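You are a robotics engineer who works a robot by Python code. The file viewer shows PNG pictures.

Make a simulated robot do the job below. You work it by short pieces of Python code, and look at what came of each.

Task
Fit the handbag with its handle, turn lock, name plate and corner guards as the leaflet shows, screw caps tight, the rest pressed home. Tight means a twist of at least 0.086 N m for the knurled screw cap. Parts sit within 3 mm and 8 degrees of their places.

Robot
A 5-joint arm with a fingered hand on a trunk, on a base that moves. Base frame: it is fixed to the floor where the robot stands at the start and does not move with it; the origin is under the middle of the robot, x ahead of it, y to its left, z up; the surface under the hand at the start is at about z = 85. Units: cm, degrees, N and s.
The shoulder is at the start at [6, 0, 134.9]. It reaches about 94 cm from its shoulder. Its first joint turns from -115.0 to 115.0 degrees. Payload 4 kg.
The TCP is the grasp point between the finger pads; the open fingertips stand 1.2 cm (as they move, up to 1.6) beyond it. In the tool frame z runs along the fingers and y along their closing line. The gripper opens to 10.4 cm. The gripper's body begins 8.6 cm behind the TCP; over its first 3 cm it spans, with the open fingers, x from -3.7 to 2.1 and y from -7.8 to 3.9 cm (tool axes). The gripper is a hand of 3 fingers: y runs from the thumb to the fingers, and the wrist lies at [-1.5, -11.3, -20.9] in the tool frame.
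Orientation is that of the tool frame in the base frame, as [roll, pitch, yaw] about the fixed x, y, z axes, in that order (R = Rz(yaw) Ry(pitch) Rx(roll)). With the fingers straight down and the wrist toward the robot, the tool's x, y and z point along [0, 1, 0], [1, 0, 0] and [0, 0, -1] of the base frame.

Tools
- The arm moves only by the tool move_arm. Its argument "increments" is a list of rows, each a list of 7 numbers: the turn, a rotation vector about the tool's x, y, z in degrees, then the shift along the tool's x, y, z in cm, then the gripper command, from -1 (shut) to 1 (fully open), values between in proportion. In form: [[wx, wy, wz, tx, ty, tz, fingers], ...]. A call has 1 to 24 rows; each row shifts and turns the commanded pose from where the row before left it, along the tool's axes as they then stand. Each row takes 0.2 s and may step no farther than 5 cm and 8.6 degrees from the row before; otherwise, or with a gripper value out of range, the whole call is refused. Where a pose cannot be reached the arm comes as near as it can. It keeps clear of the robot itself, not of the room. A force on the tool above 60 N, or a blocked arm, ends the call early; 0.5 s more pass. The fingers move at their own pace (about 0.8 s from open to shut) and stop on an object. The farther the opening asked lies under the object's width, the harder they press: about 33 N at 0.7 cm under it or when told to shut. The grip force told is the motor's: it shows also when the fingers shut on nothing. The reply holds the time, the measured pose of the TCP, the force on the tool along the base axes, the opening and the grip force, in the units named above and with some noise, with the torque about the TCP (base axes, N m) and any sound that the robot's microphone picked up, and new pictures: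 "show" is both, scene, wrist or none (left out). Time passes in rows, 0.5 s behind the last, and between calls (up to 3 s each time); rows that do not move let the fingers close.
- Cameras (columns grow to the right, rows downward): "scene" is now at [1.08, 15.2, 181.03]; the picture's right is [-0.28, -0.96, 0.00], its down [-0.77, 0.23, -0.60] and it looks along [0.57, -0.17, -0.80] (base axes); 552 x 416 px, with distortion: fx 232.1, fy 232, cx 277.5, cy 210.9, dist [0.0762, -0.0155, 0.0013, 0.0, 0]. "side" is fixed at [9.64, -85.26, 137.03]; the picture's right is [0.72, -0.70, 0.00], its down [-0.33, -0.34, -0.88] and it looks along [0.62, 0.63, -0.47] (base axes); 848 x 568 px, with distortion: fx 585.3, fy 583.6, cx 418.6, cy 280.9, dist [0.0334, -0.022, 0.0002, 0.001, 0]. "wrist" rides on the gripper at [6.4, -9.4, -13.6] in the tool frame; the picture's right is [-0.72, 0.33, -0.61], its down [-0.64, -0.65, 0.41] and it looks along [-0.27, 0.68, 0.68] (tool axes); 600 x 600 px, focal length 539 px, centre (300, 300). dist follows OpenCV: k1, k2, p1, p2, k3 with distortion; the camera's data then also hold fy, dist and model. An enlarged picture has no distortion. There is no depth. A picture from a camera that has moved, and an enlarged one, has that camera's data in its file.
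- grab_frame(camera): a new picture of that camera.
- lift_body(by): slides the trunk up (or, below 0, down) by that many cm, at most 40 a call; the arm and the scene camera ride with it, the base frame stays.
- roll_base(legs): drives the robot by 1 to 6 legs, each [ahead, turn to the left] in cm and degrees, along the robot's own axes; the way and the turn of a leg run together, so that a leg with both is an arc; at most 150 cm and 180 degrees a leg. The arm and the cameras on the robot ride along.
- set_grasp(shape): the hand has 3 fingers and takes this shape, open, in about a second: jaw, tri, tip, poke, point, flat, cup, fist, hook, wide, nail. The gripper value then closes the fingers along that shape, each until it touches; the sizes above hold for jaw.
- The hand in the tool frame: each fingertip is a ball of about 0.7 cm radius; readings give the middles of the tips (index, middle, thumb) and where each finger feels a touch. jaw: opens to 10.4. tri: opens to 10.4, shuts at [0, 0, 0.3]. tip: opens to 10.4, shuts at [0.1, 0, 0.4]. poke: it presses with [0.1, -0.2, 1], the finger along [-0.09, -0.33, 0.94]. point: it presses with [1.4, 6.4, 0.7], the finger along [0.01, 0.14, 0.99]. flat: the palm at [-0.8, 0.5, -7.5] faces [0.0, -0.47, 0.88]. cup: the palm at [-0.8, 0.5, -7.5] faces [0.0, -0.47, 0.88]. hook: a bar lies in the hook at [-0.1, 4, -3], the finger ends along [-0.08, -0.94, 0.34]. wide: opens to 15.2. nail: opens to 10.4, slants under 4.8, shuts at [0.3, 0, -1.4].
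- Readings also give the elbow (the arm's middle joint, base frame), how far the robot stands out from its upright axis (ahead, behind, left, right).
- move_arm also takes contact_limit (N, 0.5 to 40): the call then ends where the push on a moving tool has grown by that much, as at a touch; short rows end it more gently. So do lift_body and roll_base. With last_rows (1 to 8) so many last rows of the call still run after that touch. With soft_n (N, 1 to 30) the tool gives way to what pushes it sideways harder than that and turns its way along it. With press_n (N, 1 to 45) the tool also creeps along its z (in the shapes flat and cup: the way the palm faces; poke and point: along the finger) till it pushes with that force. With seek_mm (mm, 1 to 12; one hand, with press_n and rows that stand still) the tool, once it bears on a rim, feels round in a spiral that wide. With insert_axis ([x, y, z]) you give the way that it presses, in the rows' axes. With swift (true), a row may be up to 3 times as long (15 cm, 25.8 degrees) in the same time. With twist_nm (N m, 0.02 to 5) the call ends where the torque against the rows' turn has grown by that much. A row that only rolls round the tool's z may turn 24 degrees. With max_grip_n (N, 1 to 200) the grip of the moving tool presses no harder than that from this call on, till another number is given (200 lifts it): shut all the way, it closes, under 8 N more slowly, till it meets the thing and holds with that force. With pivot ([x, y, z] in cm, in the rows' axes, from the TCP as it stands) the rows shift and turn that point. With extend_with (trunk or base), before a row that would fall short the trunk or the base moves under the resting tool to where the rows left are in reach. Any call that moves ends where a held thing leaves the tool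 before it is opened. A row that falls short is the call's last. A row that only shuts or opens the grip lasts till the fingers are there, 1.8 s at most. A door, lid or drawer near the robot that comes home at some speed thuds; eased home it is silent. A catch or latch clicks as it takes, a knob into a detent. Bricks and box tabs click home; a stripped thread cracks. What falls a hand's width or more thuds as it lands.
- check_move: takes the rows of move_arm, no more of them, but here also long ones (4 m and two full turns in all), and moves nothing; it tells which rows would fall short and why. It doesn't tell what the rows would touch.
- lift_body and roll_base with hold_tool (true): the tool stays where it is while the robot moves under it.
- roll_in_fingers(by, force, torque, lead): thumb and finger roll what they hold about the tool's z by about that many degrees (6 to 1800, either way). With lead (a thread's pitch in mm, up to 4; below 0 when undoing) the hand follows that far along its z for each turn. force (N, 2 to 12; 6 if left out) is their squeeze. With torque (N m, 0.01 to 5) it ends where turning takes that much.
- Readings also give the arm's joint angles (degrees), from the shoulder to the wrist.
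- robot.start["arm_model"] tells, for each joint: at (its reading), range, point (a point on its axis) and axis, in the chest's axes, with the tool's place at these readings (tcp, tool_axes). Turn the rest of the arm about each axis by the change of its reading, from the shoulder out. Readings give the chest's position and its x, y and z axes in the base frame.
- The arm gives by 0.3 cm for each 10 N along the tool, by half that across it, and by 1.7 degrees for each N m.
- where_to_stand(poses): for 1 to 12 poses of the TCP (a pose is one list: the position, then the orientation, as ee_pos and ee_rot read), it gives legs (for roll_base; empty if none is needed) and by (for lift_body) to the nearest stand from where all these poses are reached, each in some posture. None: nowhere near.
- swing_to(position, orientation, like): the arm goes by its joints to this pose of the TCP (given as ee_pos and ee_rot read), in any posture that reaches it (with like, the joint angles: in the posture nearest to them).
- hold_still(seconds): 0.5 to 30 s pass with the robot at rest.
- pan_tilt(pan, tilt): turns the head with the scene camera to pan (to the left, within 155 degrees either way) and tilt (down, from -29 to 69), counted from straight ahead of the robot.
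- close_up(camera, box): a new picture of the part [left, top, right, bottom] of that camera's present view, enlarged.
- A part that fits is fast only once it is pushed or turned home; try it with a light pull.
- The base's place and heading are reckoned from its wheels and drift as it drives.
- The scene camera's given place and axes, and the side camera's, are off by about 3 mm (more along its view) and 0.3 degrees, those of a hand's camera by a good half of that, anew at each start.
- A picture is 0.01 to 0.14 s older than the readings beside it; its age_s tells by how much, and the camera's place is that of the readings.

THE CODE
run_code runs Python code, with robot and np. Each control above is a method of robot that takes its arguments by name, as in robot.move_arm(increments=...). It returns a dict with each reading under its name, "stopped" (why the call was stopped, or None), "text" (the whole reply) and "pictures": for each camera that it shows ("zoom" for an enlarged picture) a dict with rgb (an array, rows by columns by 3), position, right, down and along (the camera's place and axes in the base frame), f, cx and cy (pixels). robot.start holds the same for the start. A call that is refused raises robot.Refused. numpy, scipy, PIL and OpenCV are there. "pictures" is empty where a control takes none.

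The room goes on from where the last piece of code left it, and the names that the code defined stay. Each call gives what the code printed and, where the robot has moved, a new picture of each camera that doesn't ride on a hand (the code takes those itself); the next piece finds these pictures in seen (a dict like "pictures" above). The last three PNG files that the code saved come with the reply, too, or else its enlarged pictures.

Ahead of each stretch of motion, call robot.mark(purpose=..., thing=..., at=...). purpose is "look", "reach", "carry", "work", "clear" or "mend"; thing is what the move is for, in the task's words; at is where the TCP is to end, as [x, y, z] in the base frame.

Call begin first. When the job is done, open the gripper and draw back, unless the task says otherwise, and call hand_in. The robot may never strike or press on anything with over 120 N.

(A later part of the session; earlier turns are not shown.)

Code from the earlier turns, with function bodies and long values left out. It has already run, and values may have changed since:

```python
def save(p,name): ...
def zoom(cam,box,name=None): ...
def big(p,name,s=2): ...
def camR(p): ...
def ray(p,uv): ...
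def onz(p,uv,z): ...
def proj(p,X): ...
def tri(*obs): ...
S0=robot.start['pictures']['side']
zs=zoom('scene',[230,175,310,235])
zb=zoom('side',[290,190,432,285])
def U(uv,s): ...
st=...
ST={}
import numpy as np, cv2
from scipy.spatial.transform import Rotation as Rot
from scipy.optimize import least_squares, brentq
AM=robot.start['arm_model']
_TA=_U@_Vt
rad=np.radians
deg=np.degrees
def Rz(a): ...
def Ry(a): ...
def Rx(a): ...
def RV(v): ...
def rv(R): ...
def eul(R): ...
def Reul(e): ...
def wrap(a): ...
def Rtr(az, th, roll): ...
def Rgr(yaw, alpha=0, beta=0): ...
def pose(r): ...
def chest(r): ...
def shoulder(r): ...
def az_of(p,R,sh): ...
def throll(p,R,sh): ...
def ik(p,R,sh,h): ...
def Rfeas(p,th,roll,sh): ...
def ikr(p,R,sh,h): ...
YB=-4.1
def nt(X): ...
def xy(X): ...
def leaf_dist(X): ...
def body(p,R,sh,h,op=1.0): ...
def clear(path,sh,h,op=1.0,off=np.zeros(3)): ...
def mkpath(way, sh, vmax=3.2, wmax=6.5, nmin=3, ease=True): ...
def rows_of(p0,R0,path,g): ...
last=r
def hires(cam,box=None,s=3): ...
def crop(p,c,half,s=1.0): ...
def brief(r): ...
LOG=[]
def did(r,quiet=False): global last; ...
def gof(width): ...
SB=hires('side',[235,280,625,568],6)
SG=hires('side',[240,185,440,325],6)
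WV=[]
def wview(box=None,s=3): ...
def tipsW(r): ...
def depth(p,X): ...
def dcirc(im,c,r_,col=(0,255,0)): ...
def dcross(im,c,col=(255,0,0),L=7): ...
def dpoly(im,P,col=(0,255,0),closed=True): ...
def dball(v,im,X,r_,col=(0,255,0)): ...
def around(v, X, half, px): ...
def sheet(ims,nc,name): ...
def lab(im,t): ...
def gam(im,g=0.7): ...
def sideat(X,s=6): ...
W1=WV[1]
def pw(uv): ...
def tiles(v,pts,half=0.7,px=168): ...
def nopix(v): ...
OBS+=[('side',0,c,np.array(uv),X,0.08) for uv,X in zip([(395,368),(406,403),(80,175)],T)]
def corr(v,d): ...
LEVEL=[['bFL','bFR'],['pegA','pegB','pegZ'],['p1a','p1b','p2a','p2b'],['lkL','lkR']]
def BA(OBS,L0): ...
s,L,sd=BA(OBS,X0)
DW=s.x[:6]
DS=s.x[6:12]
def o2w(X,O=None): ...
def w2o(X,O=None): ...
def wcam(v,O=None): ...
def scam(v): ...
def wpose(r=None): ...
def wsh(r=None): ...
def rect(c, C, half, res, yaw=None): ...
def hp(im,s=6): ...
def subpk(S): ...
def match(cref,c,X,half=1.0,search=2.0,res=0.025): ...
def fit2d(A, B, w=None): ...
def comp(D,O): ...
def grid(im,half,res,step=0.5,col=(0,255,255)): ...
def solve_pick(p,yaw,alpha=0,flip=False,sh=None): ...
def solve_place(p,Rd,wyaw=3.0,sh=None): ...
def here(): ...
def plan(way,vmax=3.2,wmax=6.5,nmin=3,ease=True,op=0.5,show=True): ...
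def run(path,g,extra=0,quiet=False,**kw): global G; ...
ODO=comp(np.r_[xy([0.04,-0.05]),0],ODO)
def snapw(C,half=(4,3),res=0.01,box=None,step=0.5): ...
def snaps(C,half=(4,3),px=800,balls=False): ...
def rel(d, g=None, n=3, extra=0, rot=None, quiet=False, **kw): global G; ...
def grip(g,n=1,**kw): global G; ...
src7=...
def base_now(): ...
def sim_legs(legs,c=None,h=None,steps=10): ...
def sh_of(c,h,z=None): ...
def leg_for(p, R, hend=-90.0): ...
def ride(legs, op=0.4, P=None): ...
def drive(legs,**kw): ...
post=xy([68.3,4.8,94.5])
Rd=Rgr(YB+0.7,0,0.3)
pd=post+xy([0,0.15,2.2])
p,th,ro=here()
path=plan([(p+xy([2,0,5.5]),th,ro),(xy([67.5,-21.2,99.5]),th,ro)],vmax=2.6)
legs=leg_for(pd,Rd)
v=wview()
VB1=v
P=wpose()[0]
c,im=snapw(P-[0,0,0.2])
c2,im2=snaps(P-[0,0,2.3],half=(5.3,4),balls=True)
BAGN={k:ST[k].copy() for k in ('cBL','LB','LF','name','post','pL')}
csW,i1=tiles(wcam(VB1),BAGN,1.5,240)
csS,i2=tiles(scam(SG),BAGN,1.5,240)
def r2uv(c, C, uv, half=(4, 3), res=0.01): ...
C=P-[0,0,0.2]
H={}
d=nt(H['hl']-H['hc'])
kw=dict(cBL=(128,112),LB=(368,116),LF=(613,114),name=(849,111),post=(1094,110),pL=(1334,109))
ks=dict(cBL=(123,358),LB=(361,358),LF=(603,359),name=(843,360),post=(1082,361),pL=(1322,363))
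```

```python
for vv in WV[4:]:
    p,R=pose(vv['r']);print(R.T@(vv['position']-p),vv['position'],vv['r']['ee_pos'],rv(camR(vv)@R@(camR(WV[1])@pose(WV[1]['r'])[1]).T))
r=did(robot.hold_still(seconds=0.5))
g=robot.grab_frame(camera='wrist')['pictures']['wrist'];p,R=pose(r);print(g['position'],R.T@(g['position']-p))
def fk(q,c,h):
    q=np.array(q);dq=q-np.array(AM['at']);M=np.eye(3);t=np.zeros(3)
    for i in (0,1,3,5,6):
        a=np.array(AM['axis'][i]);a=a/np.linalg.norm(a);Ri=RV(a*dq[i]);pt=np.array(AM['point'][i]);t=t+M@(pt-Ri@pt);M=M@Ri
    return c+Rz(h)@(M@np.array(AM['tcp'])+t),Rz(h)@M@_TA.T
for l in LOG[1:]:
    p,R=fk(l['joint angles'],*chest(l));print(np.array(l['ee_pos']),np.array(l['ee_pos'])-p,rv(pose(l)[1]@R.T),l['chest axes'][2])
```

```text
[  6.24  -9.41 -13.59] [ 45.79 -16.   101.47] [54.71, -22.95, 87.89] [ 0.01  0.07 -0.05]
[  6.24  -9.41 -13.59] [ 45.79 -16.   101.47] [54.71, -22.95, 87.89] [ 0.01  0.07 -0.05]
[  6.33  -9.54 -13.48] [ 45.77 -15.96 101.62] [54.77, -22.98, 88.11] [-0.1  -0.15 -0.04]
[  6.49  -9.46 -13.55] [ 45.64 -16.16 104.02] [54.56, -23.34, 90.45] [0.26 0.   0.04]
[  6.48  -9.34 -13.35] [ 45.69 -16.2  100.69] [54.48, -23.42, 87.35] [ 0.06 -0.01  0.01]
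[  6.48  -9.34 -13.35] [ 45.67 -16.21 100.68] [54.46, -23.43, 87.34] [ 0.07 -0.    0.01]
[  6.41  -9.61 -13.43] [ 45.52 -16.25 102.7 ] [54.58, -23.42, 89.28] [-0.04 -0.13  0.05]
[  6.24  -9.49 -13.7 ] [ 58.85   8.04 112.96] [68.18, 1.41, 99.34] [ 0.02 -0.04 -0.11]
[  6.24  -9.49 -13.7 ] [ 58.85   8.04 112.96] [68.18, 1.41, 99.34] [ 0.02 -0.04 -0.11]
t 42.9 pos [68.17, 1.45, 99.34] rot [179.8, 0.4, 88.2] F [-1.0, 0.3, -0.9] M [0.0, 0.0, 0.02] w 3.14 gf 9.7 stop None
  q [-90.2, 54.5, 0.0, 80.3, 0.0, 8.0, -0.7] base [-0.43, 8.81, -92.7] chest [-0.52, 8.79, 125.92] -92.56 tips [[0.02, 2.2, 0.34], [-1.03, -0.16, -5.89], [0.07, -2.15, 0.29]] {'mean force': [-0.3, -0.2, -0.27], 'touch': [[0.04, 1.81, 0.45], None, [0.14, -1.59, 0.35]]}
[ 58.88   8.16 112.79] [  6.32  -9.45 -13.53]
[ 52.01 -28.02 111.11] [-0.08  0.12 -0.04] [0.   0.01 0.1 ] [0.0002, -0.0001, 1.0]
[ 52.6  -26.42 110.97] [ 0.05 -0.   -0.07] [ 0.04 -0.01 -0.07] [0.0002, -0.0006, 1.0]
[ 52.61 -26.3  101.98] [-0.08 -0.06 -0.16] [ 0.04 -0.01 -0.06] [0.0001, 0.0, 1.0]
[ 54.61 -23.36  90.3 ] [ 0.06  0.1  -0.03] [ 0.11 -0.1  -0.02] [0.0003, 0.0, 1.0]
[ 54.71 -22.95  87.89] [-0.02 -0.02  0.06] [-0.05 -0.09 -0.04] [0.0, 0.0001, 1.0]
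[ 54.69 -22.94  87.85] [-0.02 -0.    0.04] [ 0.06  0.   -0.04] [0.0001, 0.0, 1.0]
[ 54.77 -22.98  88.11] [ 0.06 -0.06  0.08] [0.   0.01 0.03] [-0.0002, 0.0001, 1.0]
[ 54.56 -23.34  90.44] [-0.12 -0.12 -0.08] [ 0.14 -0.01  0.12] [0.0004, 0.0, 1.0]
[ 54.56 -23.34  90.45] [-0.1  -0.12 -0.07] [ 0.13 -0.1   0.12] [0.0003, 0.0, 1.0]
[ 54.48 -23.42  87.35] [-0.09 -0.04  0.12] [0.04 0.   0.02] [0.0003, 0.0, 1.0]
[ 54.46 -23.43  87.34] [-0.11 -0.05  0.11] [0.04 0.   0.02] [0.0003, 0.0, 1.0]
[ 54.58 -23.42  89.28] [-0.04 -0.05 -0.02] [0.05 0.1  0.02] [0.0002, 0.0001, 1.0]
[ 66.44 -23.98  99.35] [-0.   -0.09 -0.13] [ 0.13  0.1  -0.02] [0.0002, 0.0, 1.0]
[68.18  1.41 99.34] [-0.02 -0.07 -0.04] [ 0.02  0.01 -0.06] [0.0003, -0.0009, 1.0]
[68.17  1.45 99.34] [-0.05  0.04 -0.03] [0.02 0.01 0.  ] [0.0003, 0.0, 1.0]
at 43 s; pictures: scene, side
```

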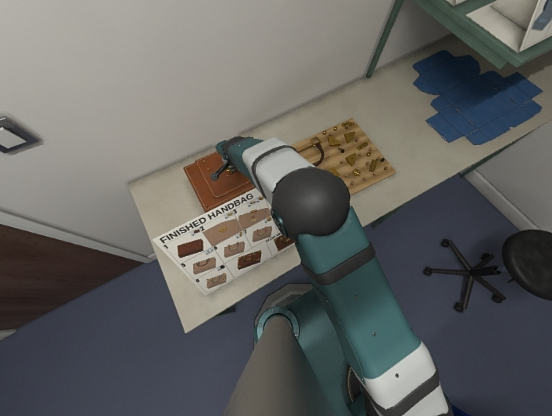

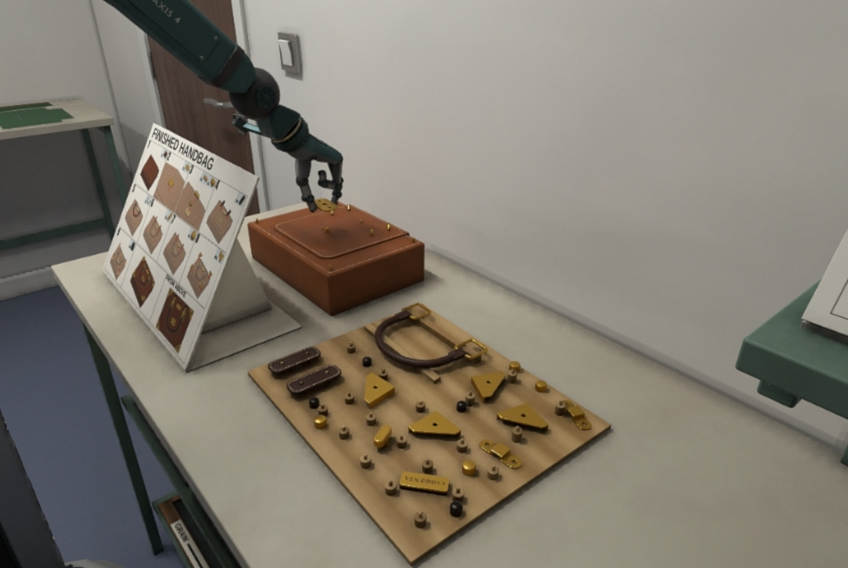

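```python
src8=r'''
def fk(q,c,h):
    q=np.array(q);dq=q-np.array(AM['at']);M=np.eye(3);t=np.zeros(3)
    for i in (0,1,3,5,6):
        a=np.array(AM['axis'][i]);a=a/np.linalg.norm(a);Ri=RV(a*dq[i]);pt=np.array(AM['point'][i]);t=t+M@(pt-Ri@pt);M=M@Ri
    return c+Rz(h)@(M@np.array(AM['tcp'])+t),Rz(h)@M@_TA.T
def rawpose(r): return np.array(r['ee_pos'],float),Reul(r['ee_rot'])
def pose(r):
    p,R=rawpose(r);p2,R2=fk(r['joint angles'],*chest(r));return (p+p2)/2,RV(rv(R2@R.T)*0.6)@R
def campose(v):
    # camera from the averaged tool pose, with a little of the picture's own
    p,R=pose(v['r']);o={k:x for k,x in v.items()}
    own=np.array(v['position']);mine=p+R@TC_P
    o['position']=mine+0.25*(own-mine) if np.linalg.norm(own-mine)<0.6 else own
    M=TC_R@R.T;o['right'],o['down'],o['along']=M if np.linalg.norm(rv(M@camR(v).T))<0.8 else camR(v);return o
def wcam(v,O=None):
    O=ODO if O is None else O
    c=corr(campose(v),DW);c['position']=o2w(c['position'],O);c['right'],c['down'],c['along']=camR(c)@Rz(O[2]).T;return c
def wgrab():
    g=robot.grab_frame(camera='wrist')['pictures']['wrist'];g['r']=LOG[-1];return g
def snapw(C,half=(4,3),res=0.01,step=0.5,s=3):
    c0=wcam(wgrab());uv=proj(c0,C);m=max(half)*1.45*c0['f']/depth(c0,C);box=[uv[0]-m,uv[1]-m,uv[0]+m,uv[1]+m]
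    v=wview(box,s);c=wcam(v);return c,grid(rect(c,C,half,res),half,res,step)
def nrm(c,uv): return np.array([(uv[0]-c['cx'])/c['f'],(uv[1]-c['cy'])/c['f']])
def BA2(VIEWS,OB,L0,ODOS,PRI=[]):
    # VIEWS: name->(stand, camera from campose); OB: (view name or 'side', normalised pixel, landmark, sigma cm)
    ns=sorted({o[2] for o in OB if isinstance(o[2],str)});vs=sorted(VIEWS);nst=len(ODOS)-1
    i1=12+3*nst;i2=i1+6*len(vs)
    def unpack(x):
        SS=np.r_[np.zeros(3),x[12:i1]].reshape(-1,3);E=dict(zip(vs,x[i1:i2].reshape(-1,6)));L=dict(zip(ns,x[i2:].reshape(-1,3)))
        C={'side':corr(nopix(S0),x[6:12])}
        for n in vs:
            c=corr(corr(VIEWS[n][1],x[:6]),E[n]);O=SS[VIEWS[n][0]];c['position']=o2w(c['position'],O);c['right'],c['down'],c['along']=camR(c)@Rz(O[2]).T;C[n]=c
            C['T'+n]=corr(VIEWS[n][1],x[:6])
        return SS,E,L,C
    def res(x):
        SS,E,L,C=unpack(x);M={n:camR(c) for n,c in C.items()};out=[]
        for vn,q,n,sg in OB:
            X=L[n] if isinstance(n,str) else (o2w(n[1],SS[n[0]]) if vn=='side' else n[1])
            y=M[vn]@(X-C[vn]['position']);out+=list((y[:2]-q*y[2])/sg)
        for g in LEVEL:
            z=np.array([L[n][2] for n in g if n in L]);out+=list((z-z.mean())/0.015) if len(z)>1 else []
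        for f in PRI: out+=list(np.atleast_1d(f(L)))
        return np.r_[out,x[:3]/0.17,x[3:6]/0.17,x[6:9]/np.array([.3,.3,.5]),x[9:12]/0.3,SS[1:].ravel()/5,(x[i1:i2].reshape(-1,6)/[.05,.05,.05,.06,.06,.06]).ravel()]
    s=least_squares(res,np.r_[DW,DS,np.ravel(ODOS[1:]),np.zeros(6*len(vs)),np.ravel([L0[n] for n in ns])])
    sd=np.sqrt(np.diag(np.linalg.inv(s.jac.T@s.jac)))
    return (s,sd)+unpack(s.x)
'''
open('kin8.py','w').write(src8);exec(src8)
uniq={tuple(v['position']):v for v in WV}.values()
TC_P=np.mean([pose(v['r'])[1].T@(v['position']-pose(v['r'])[0]) for v in uniq],0)
TC_R=Rot.from_matrix([camR(v)@pose(v['r'])[1] for v in uniq]).mean().as_matrix();print(TC_P)
def vv_(v): return nopix(campose(v))
VIEWS={'W0':(0,vv_(WV[0])),'W1':(0,vv_(WV[1])),'B1':(2,vv_(VB1))}
OB=[]
for kind,stn,v,uv,n,sg in OBS:
    vn='side' if kind=='side' else ('W0' if v['position'][2]<115 else 'W1')
    if isinstance(n,str): OB.append((vn,nrm(v,uv),n,sg))
    else: OB.append((vn if vn=='side' else 'T'+vn,nrm(v,uv),(0,n),0.12))
for n in kw: OB+=[('B1',nrm(csW[n],np.array(kw[n])%240),n,0.015),('side',nrm(csS[n],np.array(ks[n])%240),n,0.02)]
L0=dict(L);L0.update(ST)
LEVEL+=[['LB','LF']]
# third board view: the hover over the lock plate
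v3=WV[3];c3=wcam(v3);VIEWS['W3']=(1,vv_(v3))
cs3,ims=tiles(c3,{n:L[n] for n in ('lkL','lkR','p1b','railL')},0.7,200)
bagc=xy([59.0,-9.6,85]);cs4,i4=tiles(scam(SG),{'bagFRbot':bagc,'bagFRtop':bagc+[0,0,8],'cFR':xy([60.4,-8.65,94.2])},1.6,200);cs5,i5=tiles(c3,{'bagFRbot':bagc,'bagFRtop':bagc+[0,0,8],'cFR':xy([60.4,-8.65,94.2])},1.6,200)
sheet(ims+i4+i5,5,'a.png')
s,sd,SS,E,L2_,C=BA2(VIEWS,OB,L0,[np.zeros(3),ODO,ODO])
print(s.x[:12],sd[:12],SS,np.sqrt(np.mean(s.fun**2)))
for n in L2_: print(n,nt(L2_[n]))
```

```text
[  6.33  -9.49 -13.54]
[-0.04  0.06 -0.2  -0.05  0.03  0.03  0.11 -0.04  0.07 -0.04 -0.08  0.1 ] [0.06 0.07 0.11 0.11 0.09 0.09 0.15 0.17 0.3  0.11 0.1  0.11] [[ 0.    0.    0.  ]
 [-0.    0.   -0.  ]
 [ 0.18  0.94 -1.8 ]] 0.35319147078752583
LB [78.29 12.23 94.61]
LF [74.31 12.26 94.61]
bFL [ 41.35 -15.75  85.74]
bFR [ 39.9  -54.79  85.74]
cBL [78.92 18.86 93.82]
g1h [ 52.54 -31.75  86.91]
lkL [ 55.73 -19.46  87.11]
lkR [ 55.61 -23.06  87.11]
name [76.59  5.41 93.71]
p1a [ 45.2  -19.16  87.4 ]
p1b [ 49.22 -19.31  87.4 ]
p2a [ 44.99 -24.96  87.39]
p2b [ 49.   -25.11  87.39]
pL [68.76  7.28 93.59]
pegA [ 48.79 -30.92  87.38]
pegB [ 44.78 -30.77  87.38]
pegZ [ 43.47 -51.93  87.37]
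post [68.76  5.46 94.09]
railL [ 60.67 -17.48  86.56]
at 43 s; pictures: a.png
```

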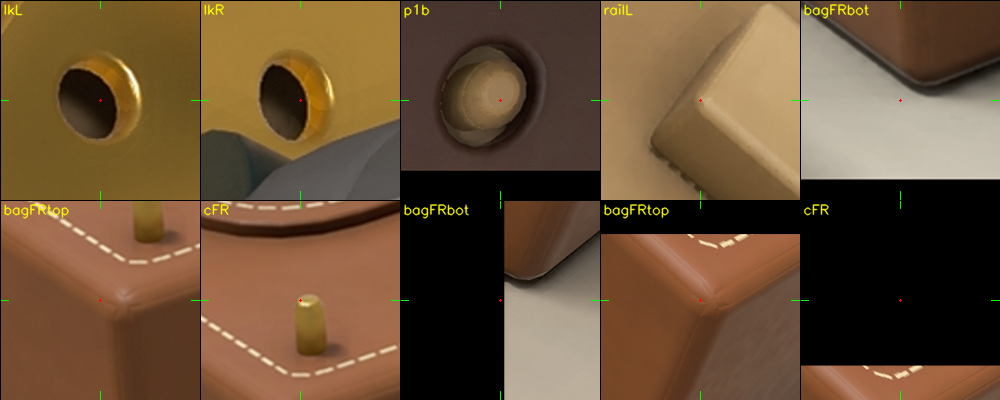

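```python
for n,uv in dict(lkL=(100,97),lkR=(296,99),p1b=(501,90),railL=(703,97)).items(): OB.append(('W3',nrm(cs3[n],np.array(uv)%200),n,0.02))
OB+=[('W3',nrm(cs5['bagFRtop'],np.array((708,300))%200),'bagFRtop',0.06),('side',nrm(cs4['bagFRtop'],np.array((122,304))%200),'bagFRtop',0.06),
     ('W3',nrm(cs5['bagFRbot'],np.array((528,277))%200),'bagFRbot',0.08),('side',nrm(cs4['bagFRbot'],np.array((922,84))%200),'bagFRbot',0.08)]
Cq=P-[0,0,0.2]
for n,a,b in [('hc',(438,281),(373,130)),('hl',(260,268),(302,83))]:
    OB+=[('B1',nrm(c,r2uv(c,Cq,a)),n,0.015),('side',nrm(c2,b),n,0.02)];L0[n]=H[n]
L0.update(bagFRtop=bagc+[0,0,8],bagFRbot=bagc)
for k in ('cBR','RB','RF','pR'): OB.append(('side',nrm(zb,U(st[k][1],1.5)),k,0.03))
OB.append(('side',nrm(cs4['cFR'],np.array((309,299))%200),'cFR',0.02));L0['cFR']=xy([60.4,-8.65,94.2])
LEVEL[-1]=['LB','LF','RB','RF'];LEVEL+=[['cBL','cBR','cFR'],['pL','pR']]
zT=pose(last)[0][2]
PRI=[lambda L:(L['hc'][2]-(zT-0.22))/0.1]
s,sd,SS,E,L2_,C=BA2(VIEWS,OB,L0,[np.zeros(3),ODO,ODO],PRI)
print(s.x[:12],sd[:12],SS,np.sqrt(np.mean(s.fun**2)),zT)
for n in L2_: print(n,nt(L2_[n]))
```

```text
[-0.02  0.04 -0.26 -0.03  0.07  0.04  0.12 -0.   -0.11 -0.05 -0.09  0.12] [0.06 0.06 0.09 0.11 0.09 0.09 0.14 0.16 0.25 0.11 0.1  0.1 ] [[ 0.    0.    0.  ]
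 [-0.07 -0.6  -1.16]
 [ 0.24  0.99 -1.73]] 0.3501158854853601 99.35613214079326
LB [78.4  12.38 94.56]
LF [74.4  12.41 94.56]
RB [78.31 -1.47 94.56]
RF [74.31 -1.42 94.56]
bFL [ 41.33 -15.72  85.67]
bFR [ 39.87 -54.86  85.68]
bagFRbot [59.41 -9.71 85.18]
bagFRtop [59.42 -9.57 92.71]
cBL [79.04 19.06 93.75]
cBR [78.89 -8.11 93.75]
cFR [60.98 -8.   93.75]
g1h [ 52.54 -31.76  86.85]
hc [68.36  4.95 99.14]
hl [68.4   6.77 99.28]
lkL [ 55.75 -19.44  87.05]
lkR [ 55.61 -23.05  87.05]
name [76.68  5.53 93.66]
p1a [ 45.19 -19.15  87.35]
p1b [ 49.22 -19.29  87.34]
p2a [ 44.98 -24.96  87.33]
p2b [ 48.99 -25.11  87.33]
pL [68.83  7.4  93.54]
pR [68.77  3.66 93.54]
pegA [ 48.78 -30.94  87.32]
pegB [ 44.77 -30.78  87.32]
pegZ [ 43.45 -51.99  87.31]
post [68.83  5.58 94.04]
railL [ 60.7  -17.45  86.5 ]
at 43 s; pictures: none, as the robot has not moved
```

```python
DW=s.x[:6];DS=s.x[6:12];ODO=SS[2].copy();L=dict(L2_);REF=C['W1'].copy();REF['rgb']=W1['rgb']
BREF=C['B1'].copy();BREF['rgb']=VB1['rgb']
d=nt(L['post']-L['hc']);print(d)
p,th,ro=here();tgt=p+xy([d[0],d[1],-4.4])
path=plan([(tgt+[0,0,1.6],th,ro),(tgt,th,ro)],vmax=1.2,nmin=6)
run(path,-1,extra=1)
C_=L['post'].copy();C_[2]=wpose()[0][2]-0.22
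c,im=snapw(C_);c2,im2=snaps(L['post']+[0,0,0.3],balls=False);sheet([im,im2],2,'a.png')
```

```text
[ 0.46  0.62 -5.1 ]
rows 6 clear {'fore': 3.8, 'upper': 27.5, 'hand': 4.9, 'cam': 6.6, 'tip': 19.3, 'fing': 15.3} qmin [-91.  55.  77.   6.  -1.  58.] qmax [-90.3  60.1  79.9   8.1  -0.7  58.9]
t 44.5 pos [68.63, 2.09, 95.04] rot [179.8, 0.4, 88.6] F [0.7, -0.4, 0.4] M [0.02, -0.01, 0.02] w 3.12 gf 10.3 stop None
  q [-90.7, 60.4, 0.0, 77.1, 0.0, 5.3, -0.6] base [-0.43, 8.81, -92.7] chest [-0.52, 8.79, 125.92] -92.56 tips [[0.01, 2.18, 0.34], [-1.03, -0.16, -5.89], [0.07, -2.15, 0.29]] {'touch': [[0.02, 1.82, 0.35], None, [-0.01, -1.6, 0.27]], "joints allow a turn about the tool's z of": [0.0, 0.0]}
  nt [68.69  5.88 94.99] err [-0.02  0.01  0.03] rot err [ 0.04 -0.   -0.1 ]
at 45 s; pictures: scene, side, a.png
```

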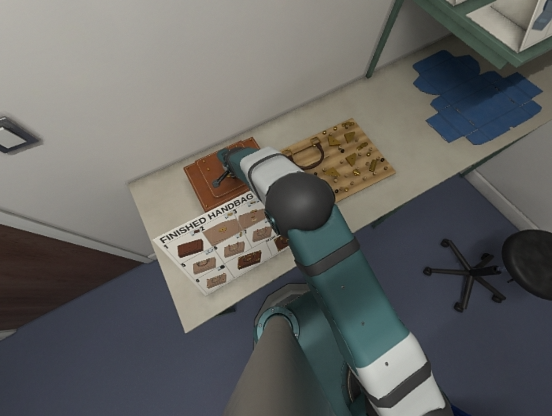

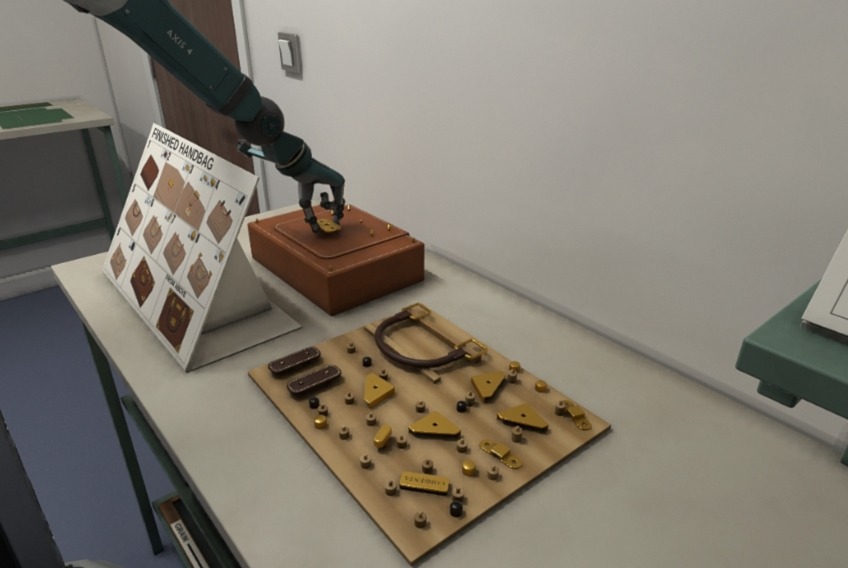

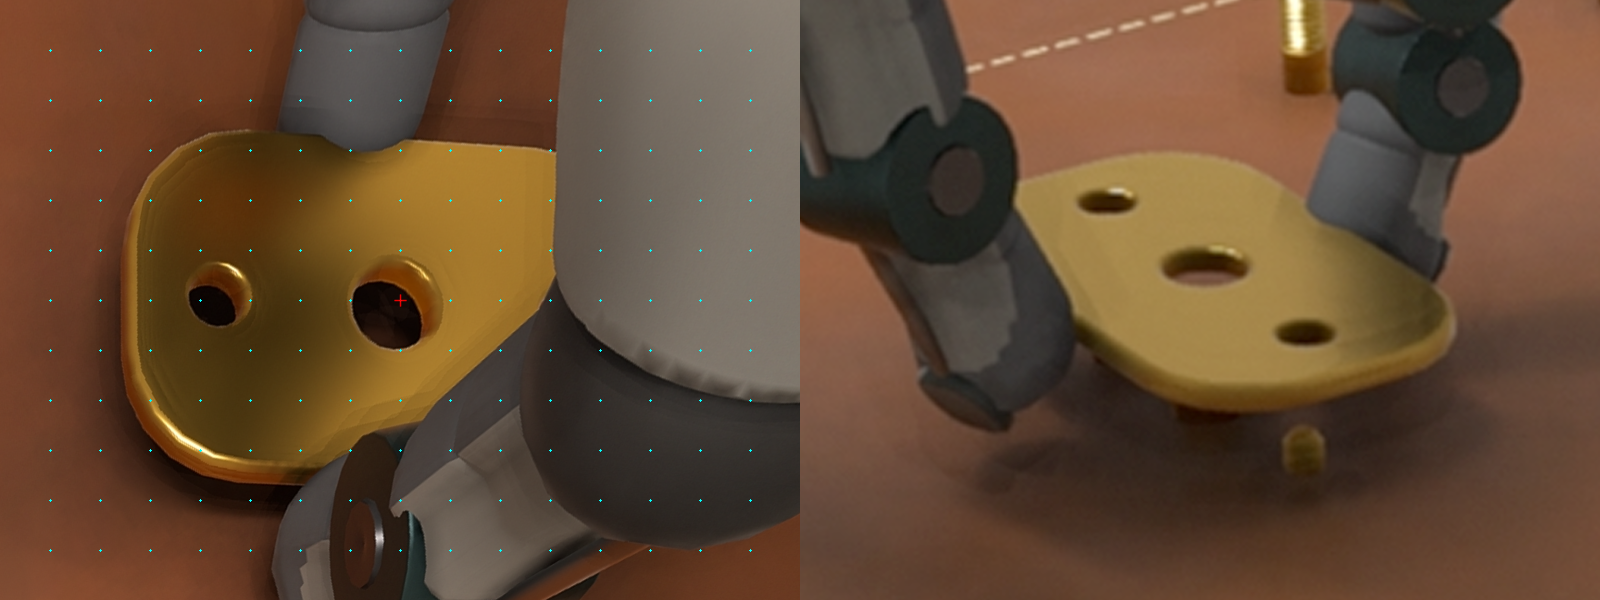

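```python
rel([0.03,-0.02,-1.0],n=8,contact_limit=2.5)
C_[2]=wpose()[0][2]-0.22
c,im=snapw(C_);c2,im2=snaps(L['post']+[0,0,0.3],balls=False);sheet([im,im2],2,'a.png')
```

```text
t 46.3 pos [68.61, 2.06, 94.43] rot [179.8, 0.4, 88.6] F [-0.2, -0.7, 0.3] M [0.04, -0.01, -0.02] w 3.12 gf 10.6 stop stopped in row 6: the force on the tool changed by as much as was asked; the commanded pose now lies on the row's line, as far along as the tool got
  q [-90.7, 61.0, 0.0, 76.7, 0.0, 5.1, -0.6] base [-0.43, 8.81, -92.7] chest [-0.54, 8.79, 125.92] -92.56 tips [[0.05, 2.18, 0.36], [-1.03, -0.16, -5.89], [-0.08, -2.14, 0.25]] {'touch': [[0.12, 1.86, 0.36], None, [0.04, -1.62, 0.33]], "joints allow a turn about the tool's z of": [0.0, 0.0], 'stopped in row 6': "the force on the tool changed by as much as was asked; the commanded pose now lies on the row's line, as far along as the tool got"}
  nt [68.7   5.87 94.47] stop stopped in row 6: the force on the tool changed by as much as was aske
at 46 s; pictures: scene, side, a.png
```

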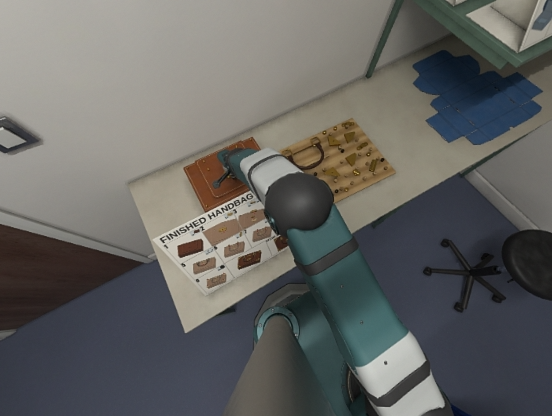

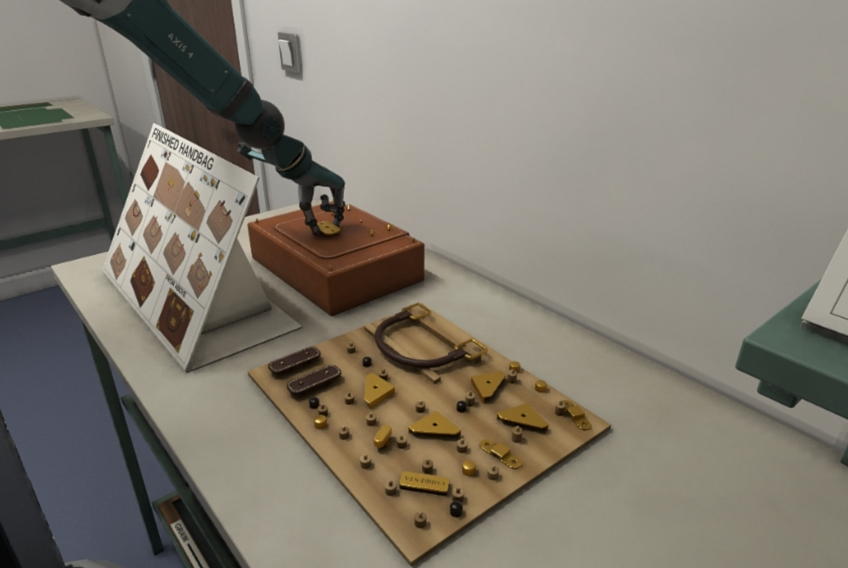

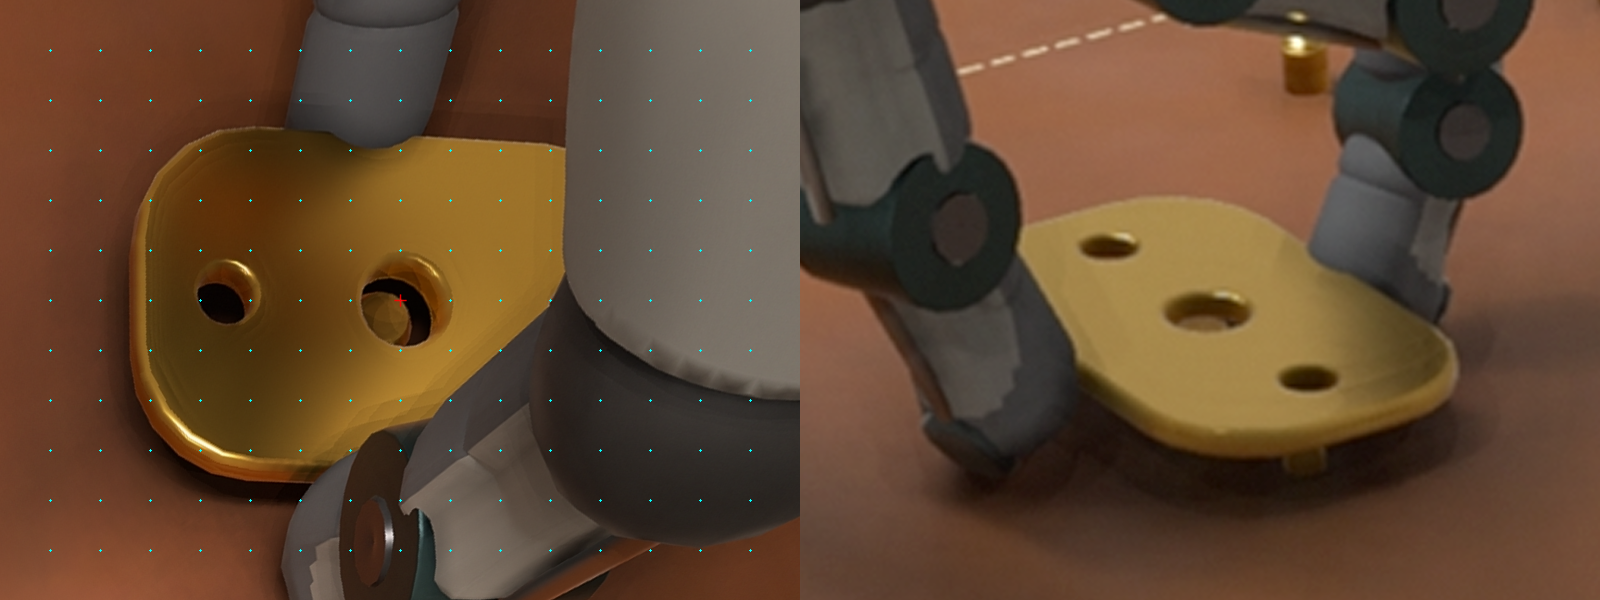

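```python
rel([0.0,0.07,-0.05],n=2,quiet=True)
robot.mark(purpose='clear',thing='lock plate',at=[68.7,0.9,97.5])
rel([0,0,0],g=[gof(3.2),gof(3.6),gof(4.0),gof(4.3)],n=4,extra=1)
C_[2]=93.4
c,im=snapw(C_);c2,im2=snaps(L['post']+[0,0,0.3],balls=False);sheet([im,im2],2,'a.png')
```

```text
nt [68.76  5.97 94.53] stop None
t 48.8 pos [68.66, 2.15, 94.51] rot [179.7, 0.3, 88.7] F [-0.5, 0.2, 0.9] M [-0.05, -0.02, -0.06] w 4.38 gf 0.1 stop None
  q [-90.8, 61.0, 0.0, 76.8, 0.0, 5.0, -0.5] base [-0.43, 8.81, -92.7] chest [-0.54, 8.79, 125.92] -92.57 tips [[0.0, 2.88, 0.41], [-1.03, -0.16, -5.89], [0.05, -2.81, 0.23]] {'mean force': [0.01, 0.03, 1.26], 'touch': [[0.23, 3.08, 1.23], None, None], "joints allow a turn about the tool's z of": [0.0, 0.0]}
  nt [68.7   5.97 94.49] stop None
at 49 s; pictures: scene, side, a.png
```

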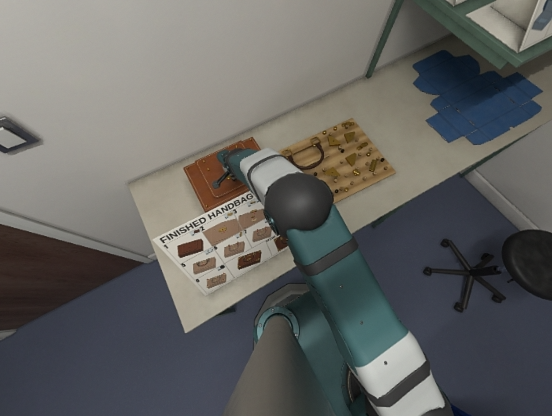

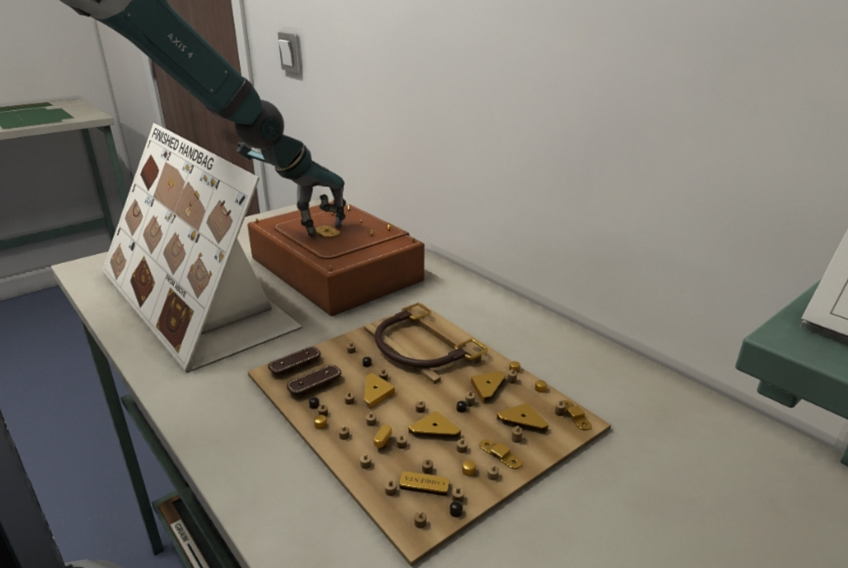

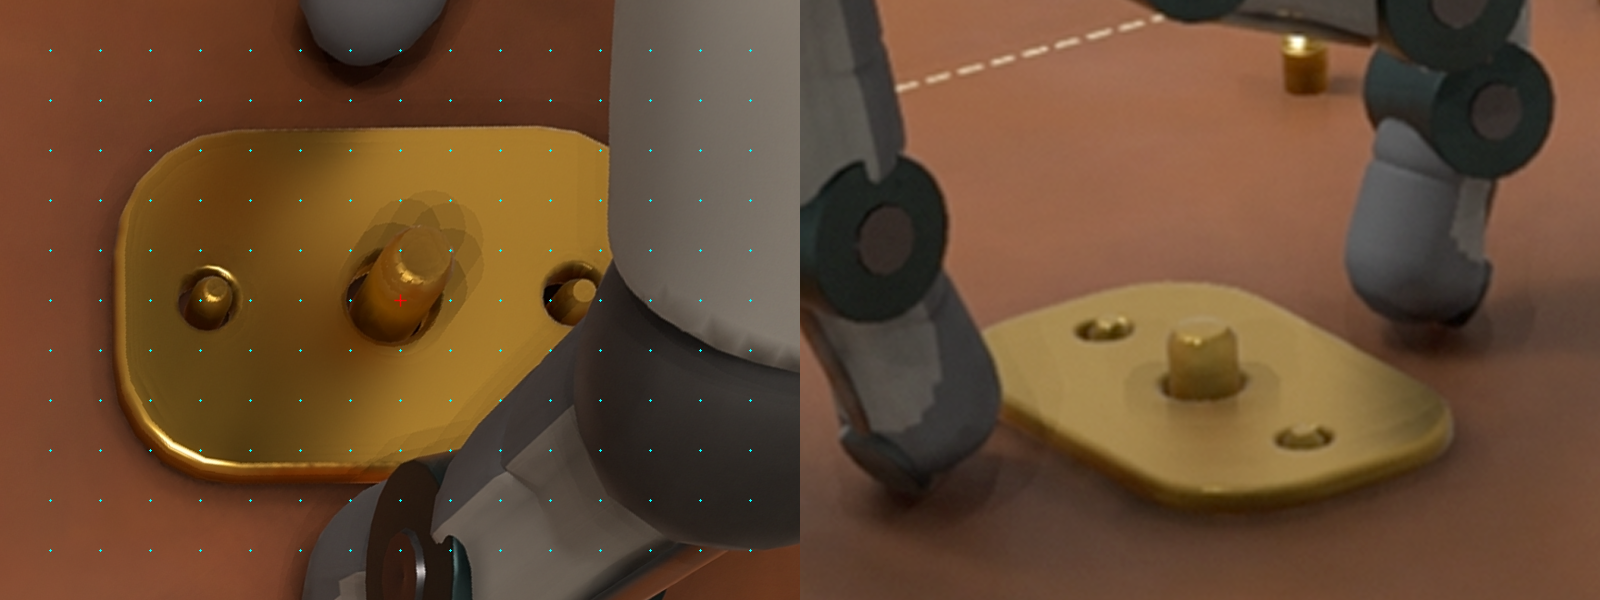

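```python
SBc=scam(SB);ZBD=85.67
kn=xy([47.3,-40.2,87.1]);nm=xy([46.9,-48.4,86.4])
ca=around(SBc,kn-[0,0,0.6],(3,2.25),800);cb=around(SBc,nm,(3.6,2.7),800)
sheet([gam(ca['rgb']),gam(cb['rgb']),grid(rect(SBc,kn,(4,3),0.01),(4,3),0.01),grid(rect(SBc,nm,(4,3),0.01),(4,3),0.01)],2,'a.png')
```

```text
at 49 s; pictures: a.png
```

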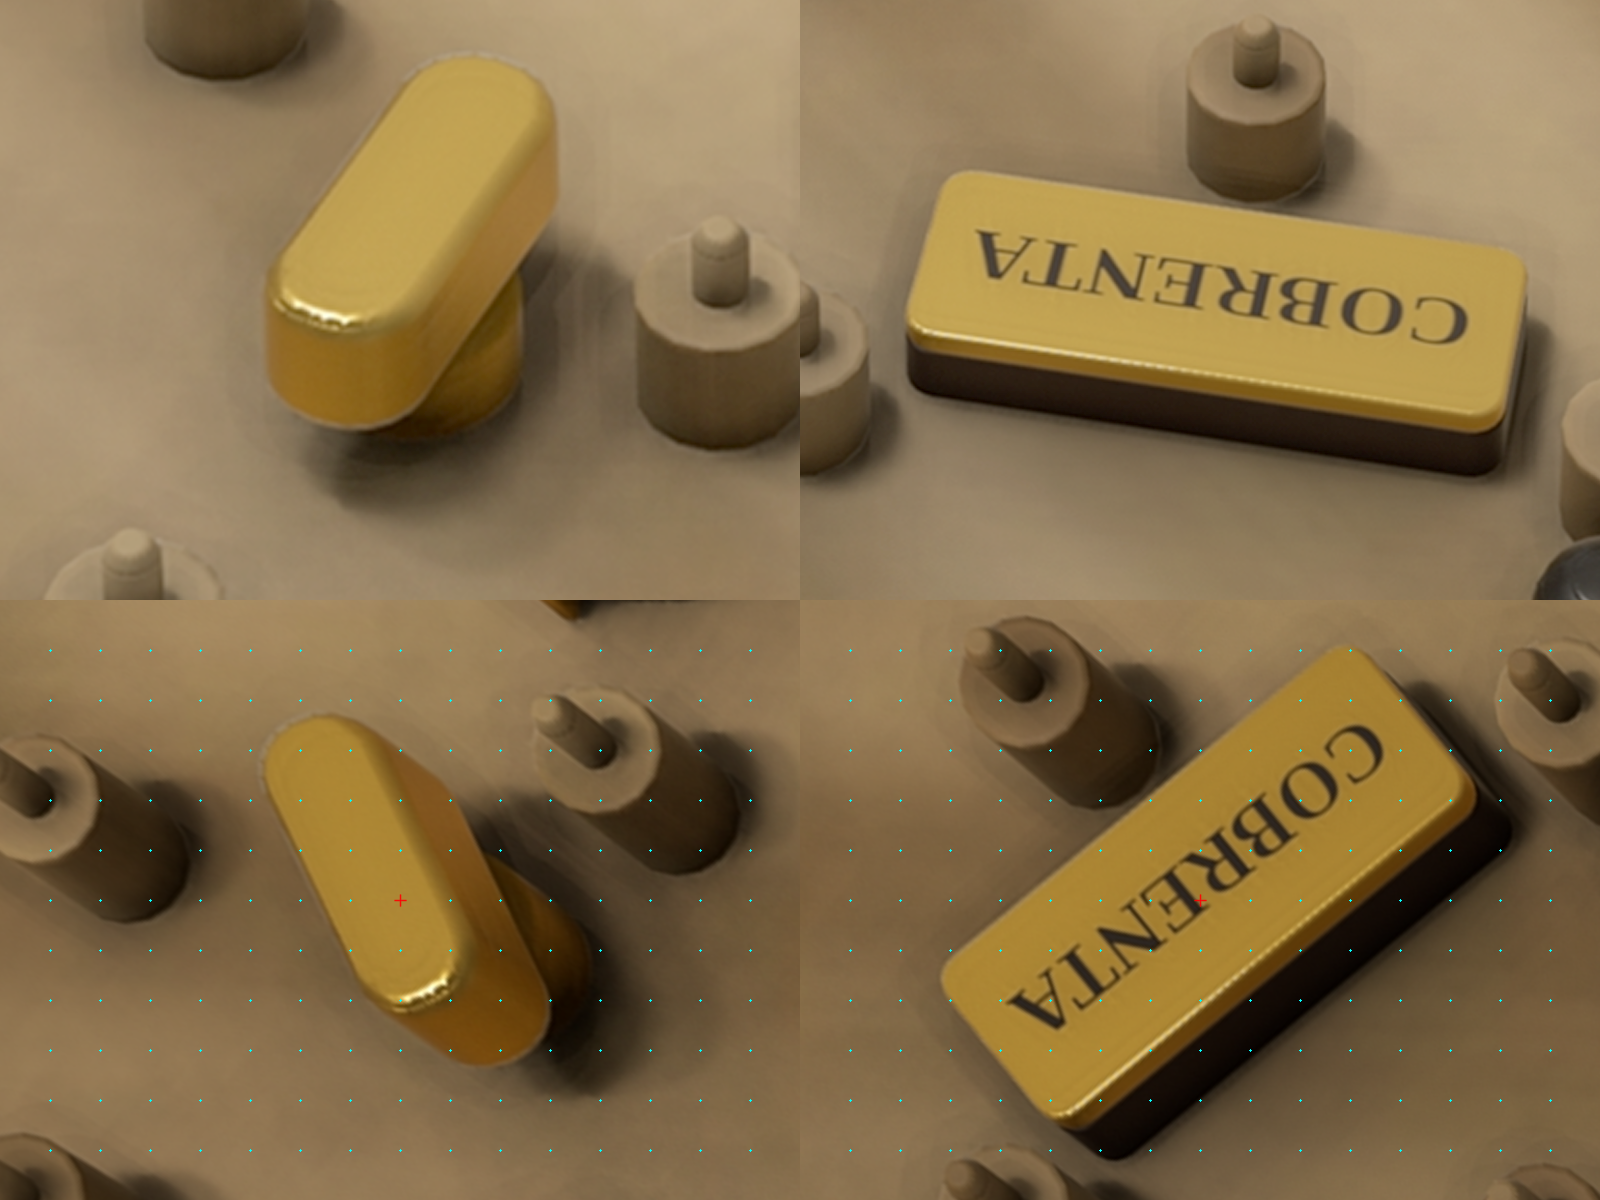

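```python
Cb=xy([56.5,-42.5,87.32])
save(grid(rect(SBc,Cb,(16,17),0.025),(16,17),0.025,2.0),'a.png')
```

```text
at 49 s; pictures: a.png
```

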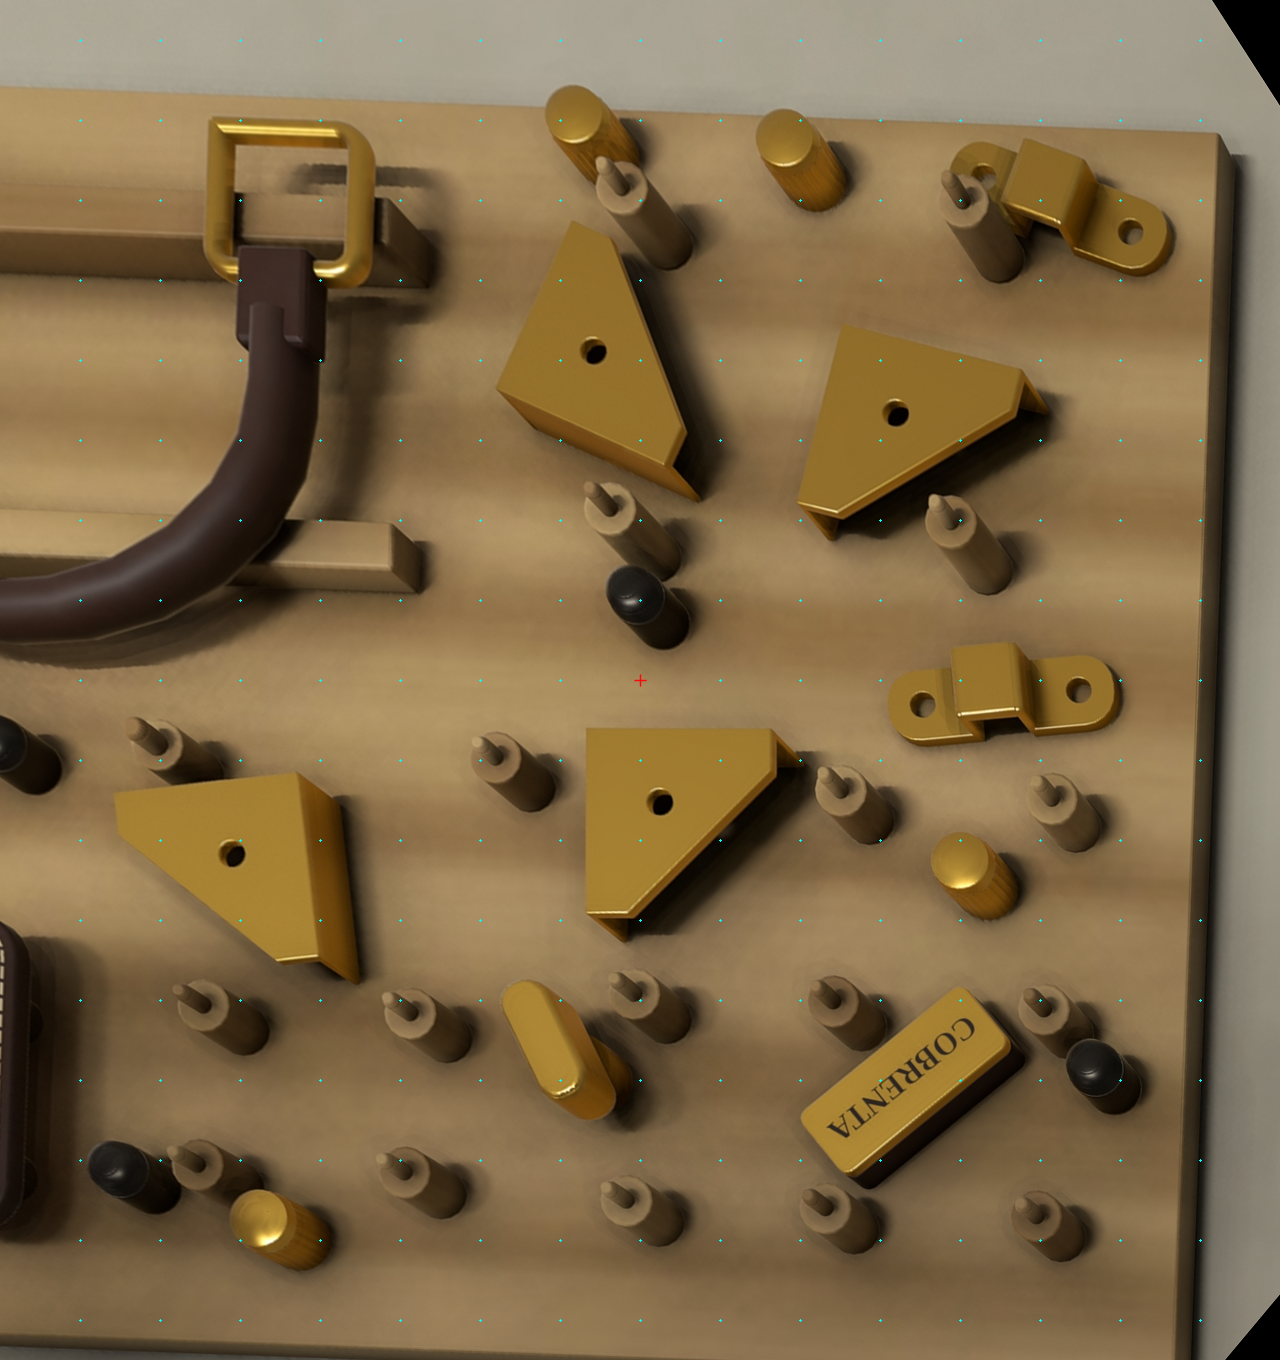

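```python
def bm(uv,z): return nt(onz(SBc,r2uv(SBc,Cb,uv,(16,17),0.025),z))
PEG=[bm(u,87.32) for u in [(181,991),(391,1000),(617,978),(818,987),(1032,993),(176,1152),(385,1160),(610,1188),(810,1195),(1026,1202),(480,744),(826,774),(1040,782),(137,726)]]
PEGT=[bm(u,85.67) for u in [(668,245),(1000,257),(657,556),(987,569)]]
print(np.array(PEG));print(np.array(PEGT));print([bm(u,87.7).round(2) for u in [(603,163),(949,176),(592,489),(937,501)]])
GU={'g1':[(298,773),(115,794),(119,833),(277,961),(318,957),(232,853)],'g2':[(586,728),(586,913),(632,914),(773,772),(773,730),(659,801)],
'g3':[(497,389),(668,465),(684,428),(610,238),(572,221),(593,351)],'g4':[(843,324),(799,503),(838,513),(1012,410),(1021,369),(896,413)]}
GU={k:np.array([bm(u,86.85) for u in v]) for k,v in GU.items()}
for k,g in GU.items():
    a=g[0]-g[1];b=g[0]-g[4];dd=a/np.linalg.norm(a)+b/np.linalg.norm(b);print(k,'hole',g[5],'corner dir',deg(np.arctan2(dd[1],dd[0])).round(1),'legs',np.linalg.norm(a).round(2),np.linalg.norm(b).round(2),'cut',np.linalg.norm(g[1]-g[2]).round(2),'hole-corner',np.linalg.norm(g[0]-g[5]).round(2))
KP={'k1':[bm((922,704),85.87),bm((1078,690),85.87)],'k2':[bm((985,176),85.87),bm((1130,232),85.87)]}
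for k,(a,b) in KP.items(): print(k,(a+b)/2,deg(np.arctan2(*(b-a)[[1,0]])).round(1),np.linalg.norm(a-b))
CAP={k:bm(u,86.75) for k,u in dict(s1=(260,1218),s2=(960,860),s3=(574,113),s4=(785,138),b2=(118,1168),b3=(634,592),b4=(1095,1067),b1=(2,742)).items()};print(CAP)
knob=nt(onz(ca,(412,190),87.47));namep=nt(onz(SBc,r2uv(SBc,nm,(410,288)),86.42));print(knob,namep)
def drawmap(extra=None,name='a.png',C=(56.5,-38),half=(21,17),res=0.035):
    W,H=int(2*half[0]/res),int(2*half[1]/res);im=np.full((H,W,3),235,np.uint8)
    f=lambda q:np.stack([W/2-(np.asarray(q)[...,1]-C[1])/res,H/2-(np.asarray(q)[...,0]-C[0])/res],-1)
    for q in PEG: dcirc(im,f(q),0.63/res,(120,80,40));dcirc(im,f(q),0.2/res,(120,80,40))
    for q in PEGT: dcirc(im,f(q),0.63/res,(200,0,0));dcirc(im,f(q),0.2/res,(200,0,0))
    for k,g in GU.items(): dpoly(im,f(g[:5]),(150,120,0));dcirc(im,f(g[5]),0.3/res,(150,120,0));cv2.putText(im,k,tuple(f(g[5]).astype(int)),0,0.5,(0,0,200))
    for k,q in CAP.items(): dcirc(im,f(q),(0.73 if k[0]=='s' else 0.65)/res,(150,120,0) if k[0]=='s' else (0,0,0));cv2.putText(im,k,tuple(f(q).astype(int)-[8,-4]),0,0.4,(0,0,200))
    def box(c,yaw,l,w): return np.array([[l,w],[l,-w],[-l,-w],[-l,w]])/2@Rz(yaw)[:2,:2].T+c[:2]
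    for k,(a,b) in KP.items(): dpoly(im,f(box((a+b)/2,deg(np.arctan2(*(b-a)[[1,0]])),5.8,1.8)),(150,120,0))
    dpoly(im,f(box(knob,24.5,3.3,1.3)),(150,120,0));dpoly(im,f(box(namep,-50.9,5.6,2.2)),(150,120,0))
    for n in range(40,75,5): cv2.putText(im,str(n),(2,int(f([n,0])[1])),0,0.4,(0,0,0))
    for t in range(-55,-15,5): cv2.putText(im,str(t),(int(f([0,t])[0]),H-4),0,0.4,(0,0,0))
    for q,r_ in (extra or []): dcirc(im,f(q),r_/res,(0,160,0))
    save(im,name)
u=Rz(-65.5)[:,0]
drawmap([(knob+u*1.6,0.7),(knob-u*1.6,0.7)])
```

```text
[[ 48.72 -31.02  87.32]
 [ 48.5  -36.27  87.32]
 [ 49.05 -41.92  87.32]
 [ 48.82 -46.95  87.32]
 [ 48.67 -52.3   87.32]
 [ 44.7  -30.9   87.32]
 [ 44.5  -36.12  87.32]
 [ 43.8  -41.75  87.32]
 [ 43.62 -46.75  87.32]
 [ 43.45 -52.15  87.32]
 [ 54.9  -38.5   87.32]
 [ 54.15 -47.15  87.32]
 [ 53.95 -52.5   87.32]
 [ 55.35 -29.92  87.32]]
[[ 69.09 -41.83  85.67]
 [ 68.78 -50.41  85.67]
 [ 61.05 -41.55  85.67]
 [ 60.72 -50.07  85.67]]
[array([ 69.02, -41.9 ,  87.7 ]), array([ 68.69, -50.49,  87.7 ]), array([ 60.93, -41.63,  87.7 ]), array([ 60.63, -50.19,  87.7 ])]
g1 hole [ 52.52 -31.81  86.85] corner dir -38.6 legs 4.65 4.67 cut 0.99 hole-corner 2.62
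g2 hole [ 53.83 -42.58  86.85] corner dir 44.7 legs 4.67 4.72 cut 1.16 hole-corner 2.61
g3 hole [ 65.19 -40.92  86.85] corner dir 111.0 legs 4.72 4.64 cut 1.02 hole-corner 2.61
g4 hole [ 63.62 -48.56  86.85] corner dir 31.0 legs 4.65 4.63 cut 1.02 hole-corner 2.61
k1 [ 57.25 -50.54  85.87] -84.9 4.029769397004736
k2 [ 69.93 -52.02  85.87] -111.1 3.999182000459658
{'s1': array([ 43.36, -32.41,  86.75]), 's2': array([ 52.42, -50.11,  86.75]), 's3': array([ 71.3 , -40.35,  86.75]), 's4': array([ 70.67, -45.69,  86.75]), 'b2': array([ 44.63, -28.82,  86.75]), 'b3': array([ 59.19, -41.87,  86.75]), 'b4': array([ 47.18, -53.52,  86.75]), 'b1': array([ 55.4 , -25.89,  86.75])}
[ 47.46 -40.18  87.47] [ 47.01 -48.51  86.42]
at 49 s; pictures: a.png
```

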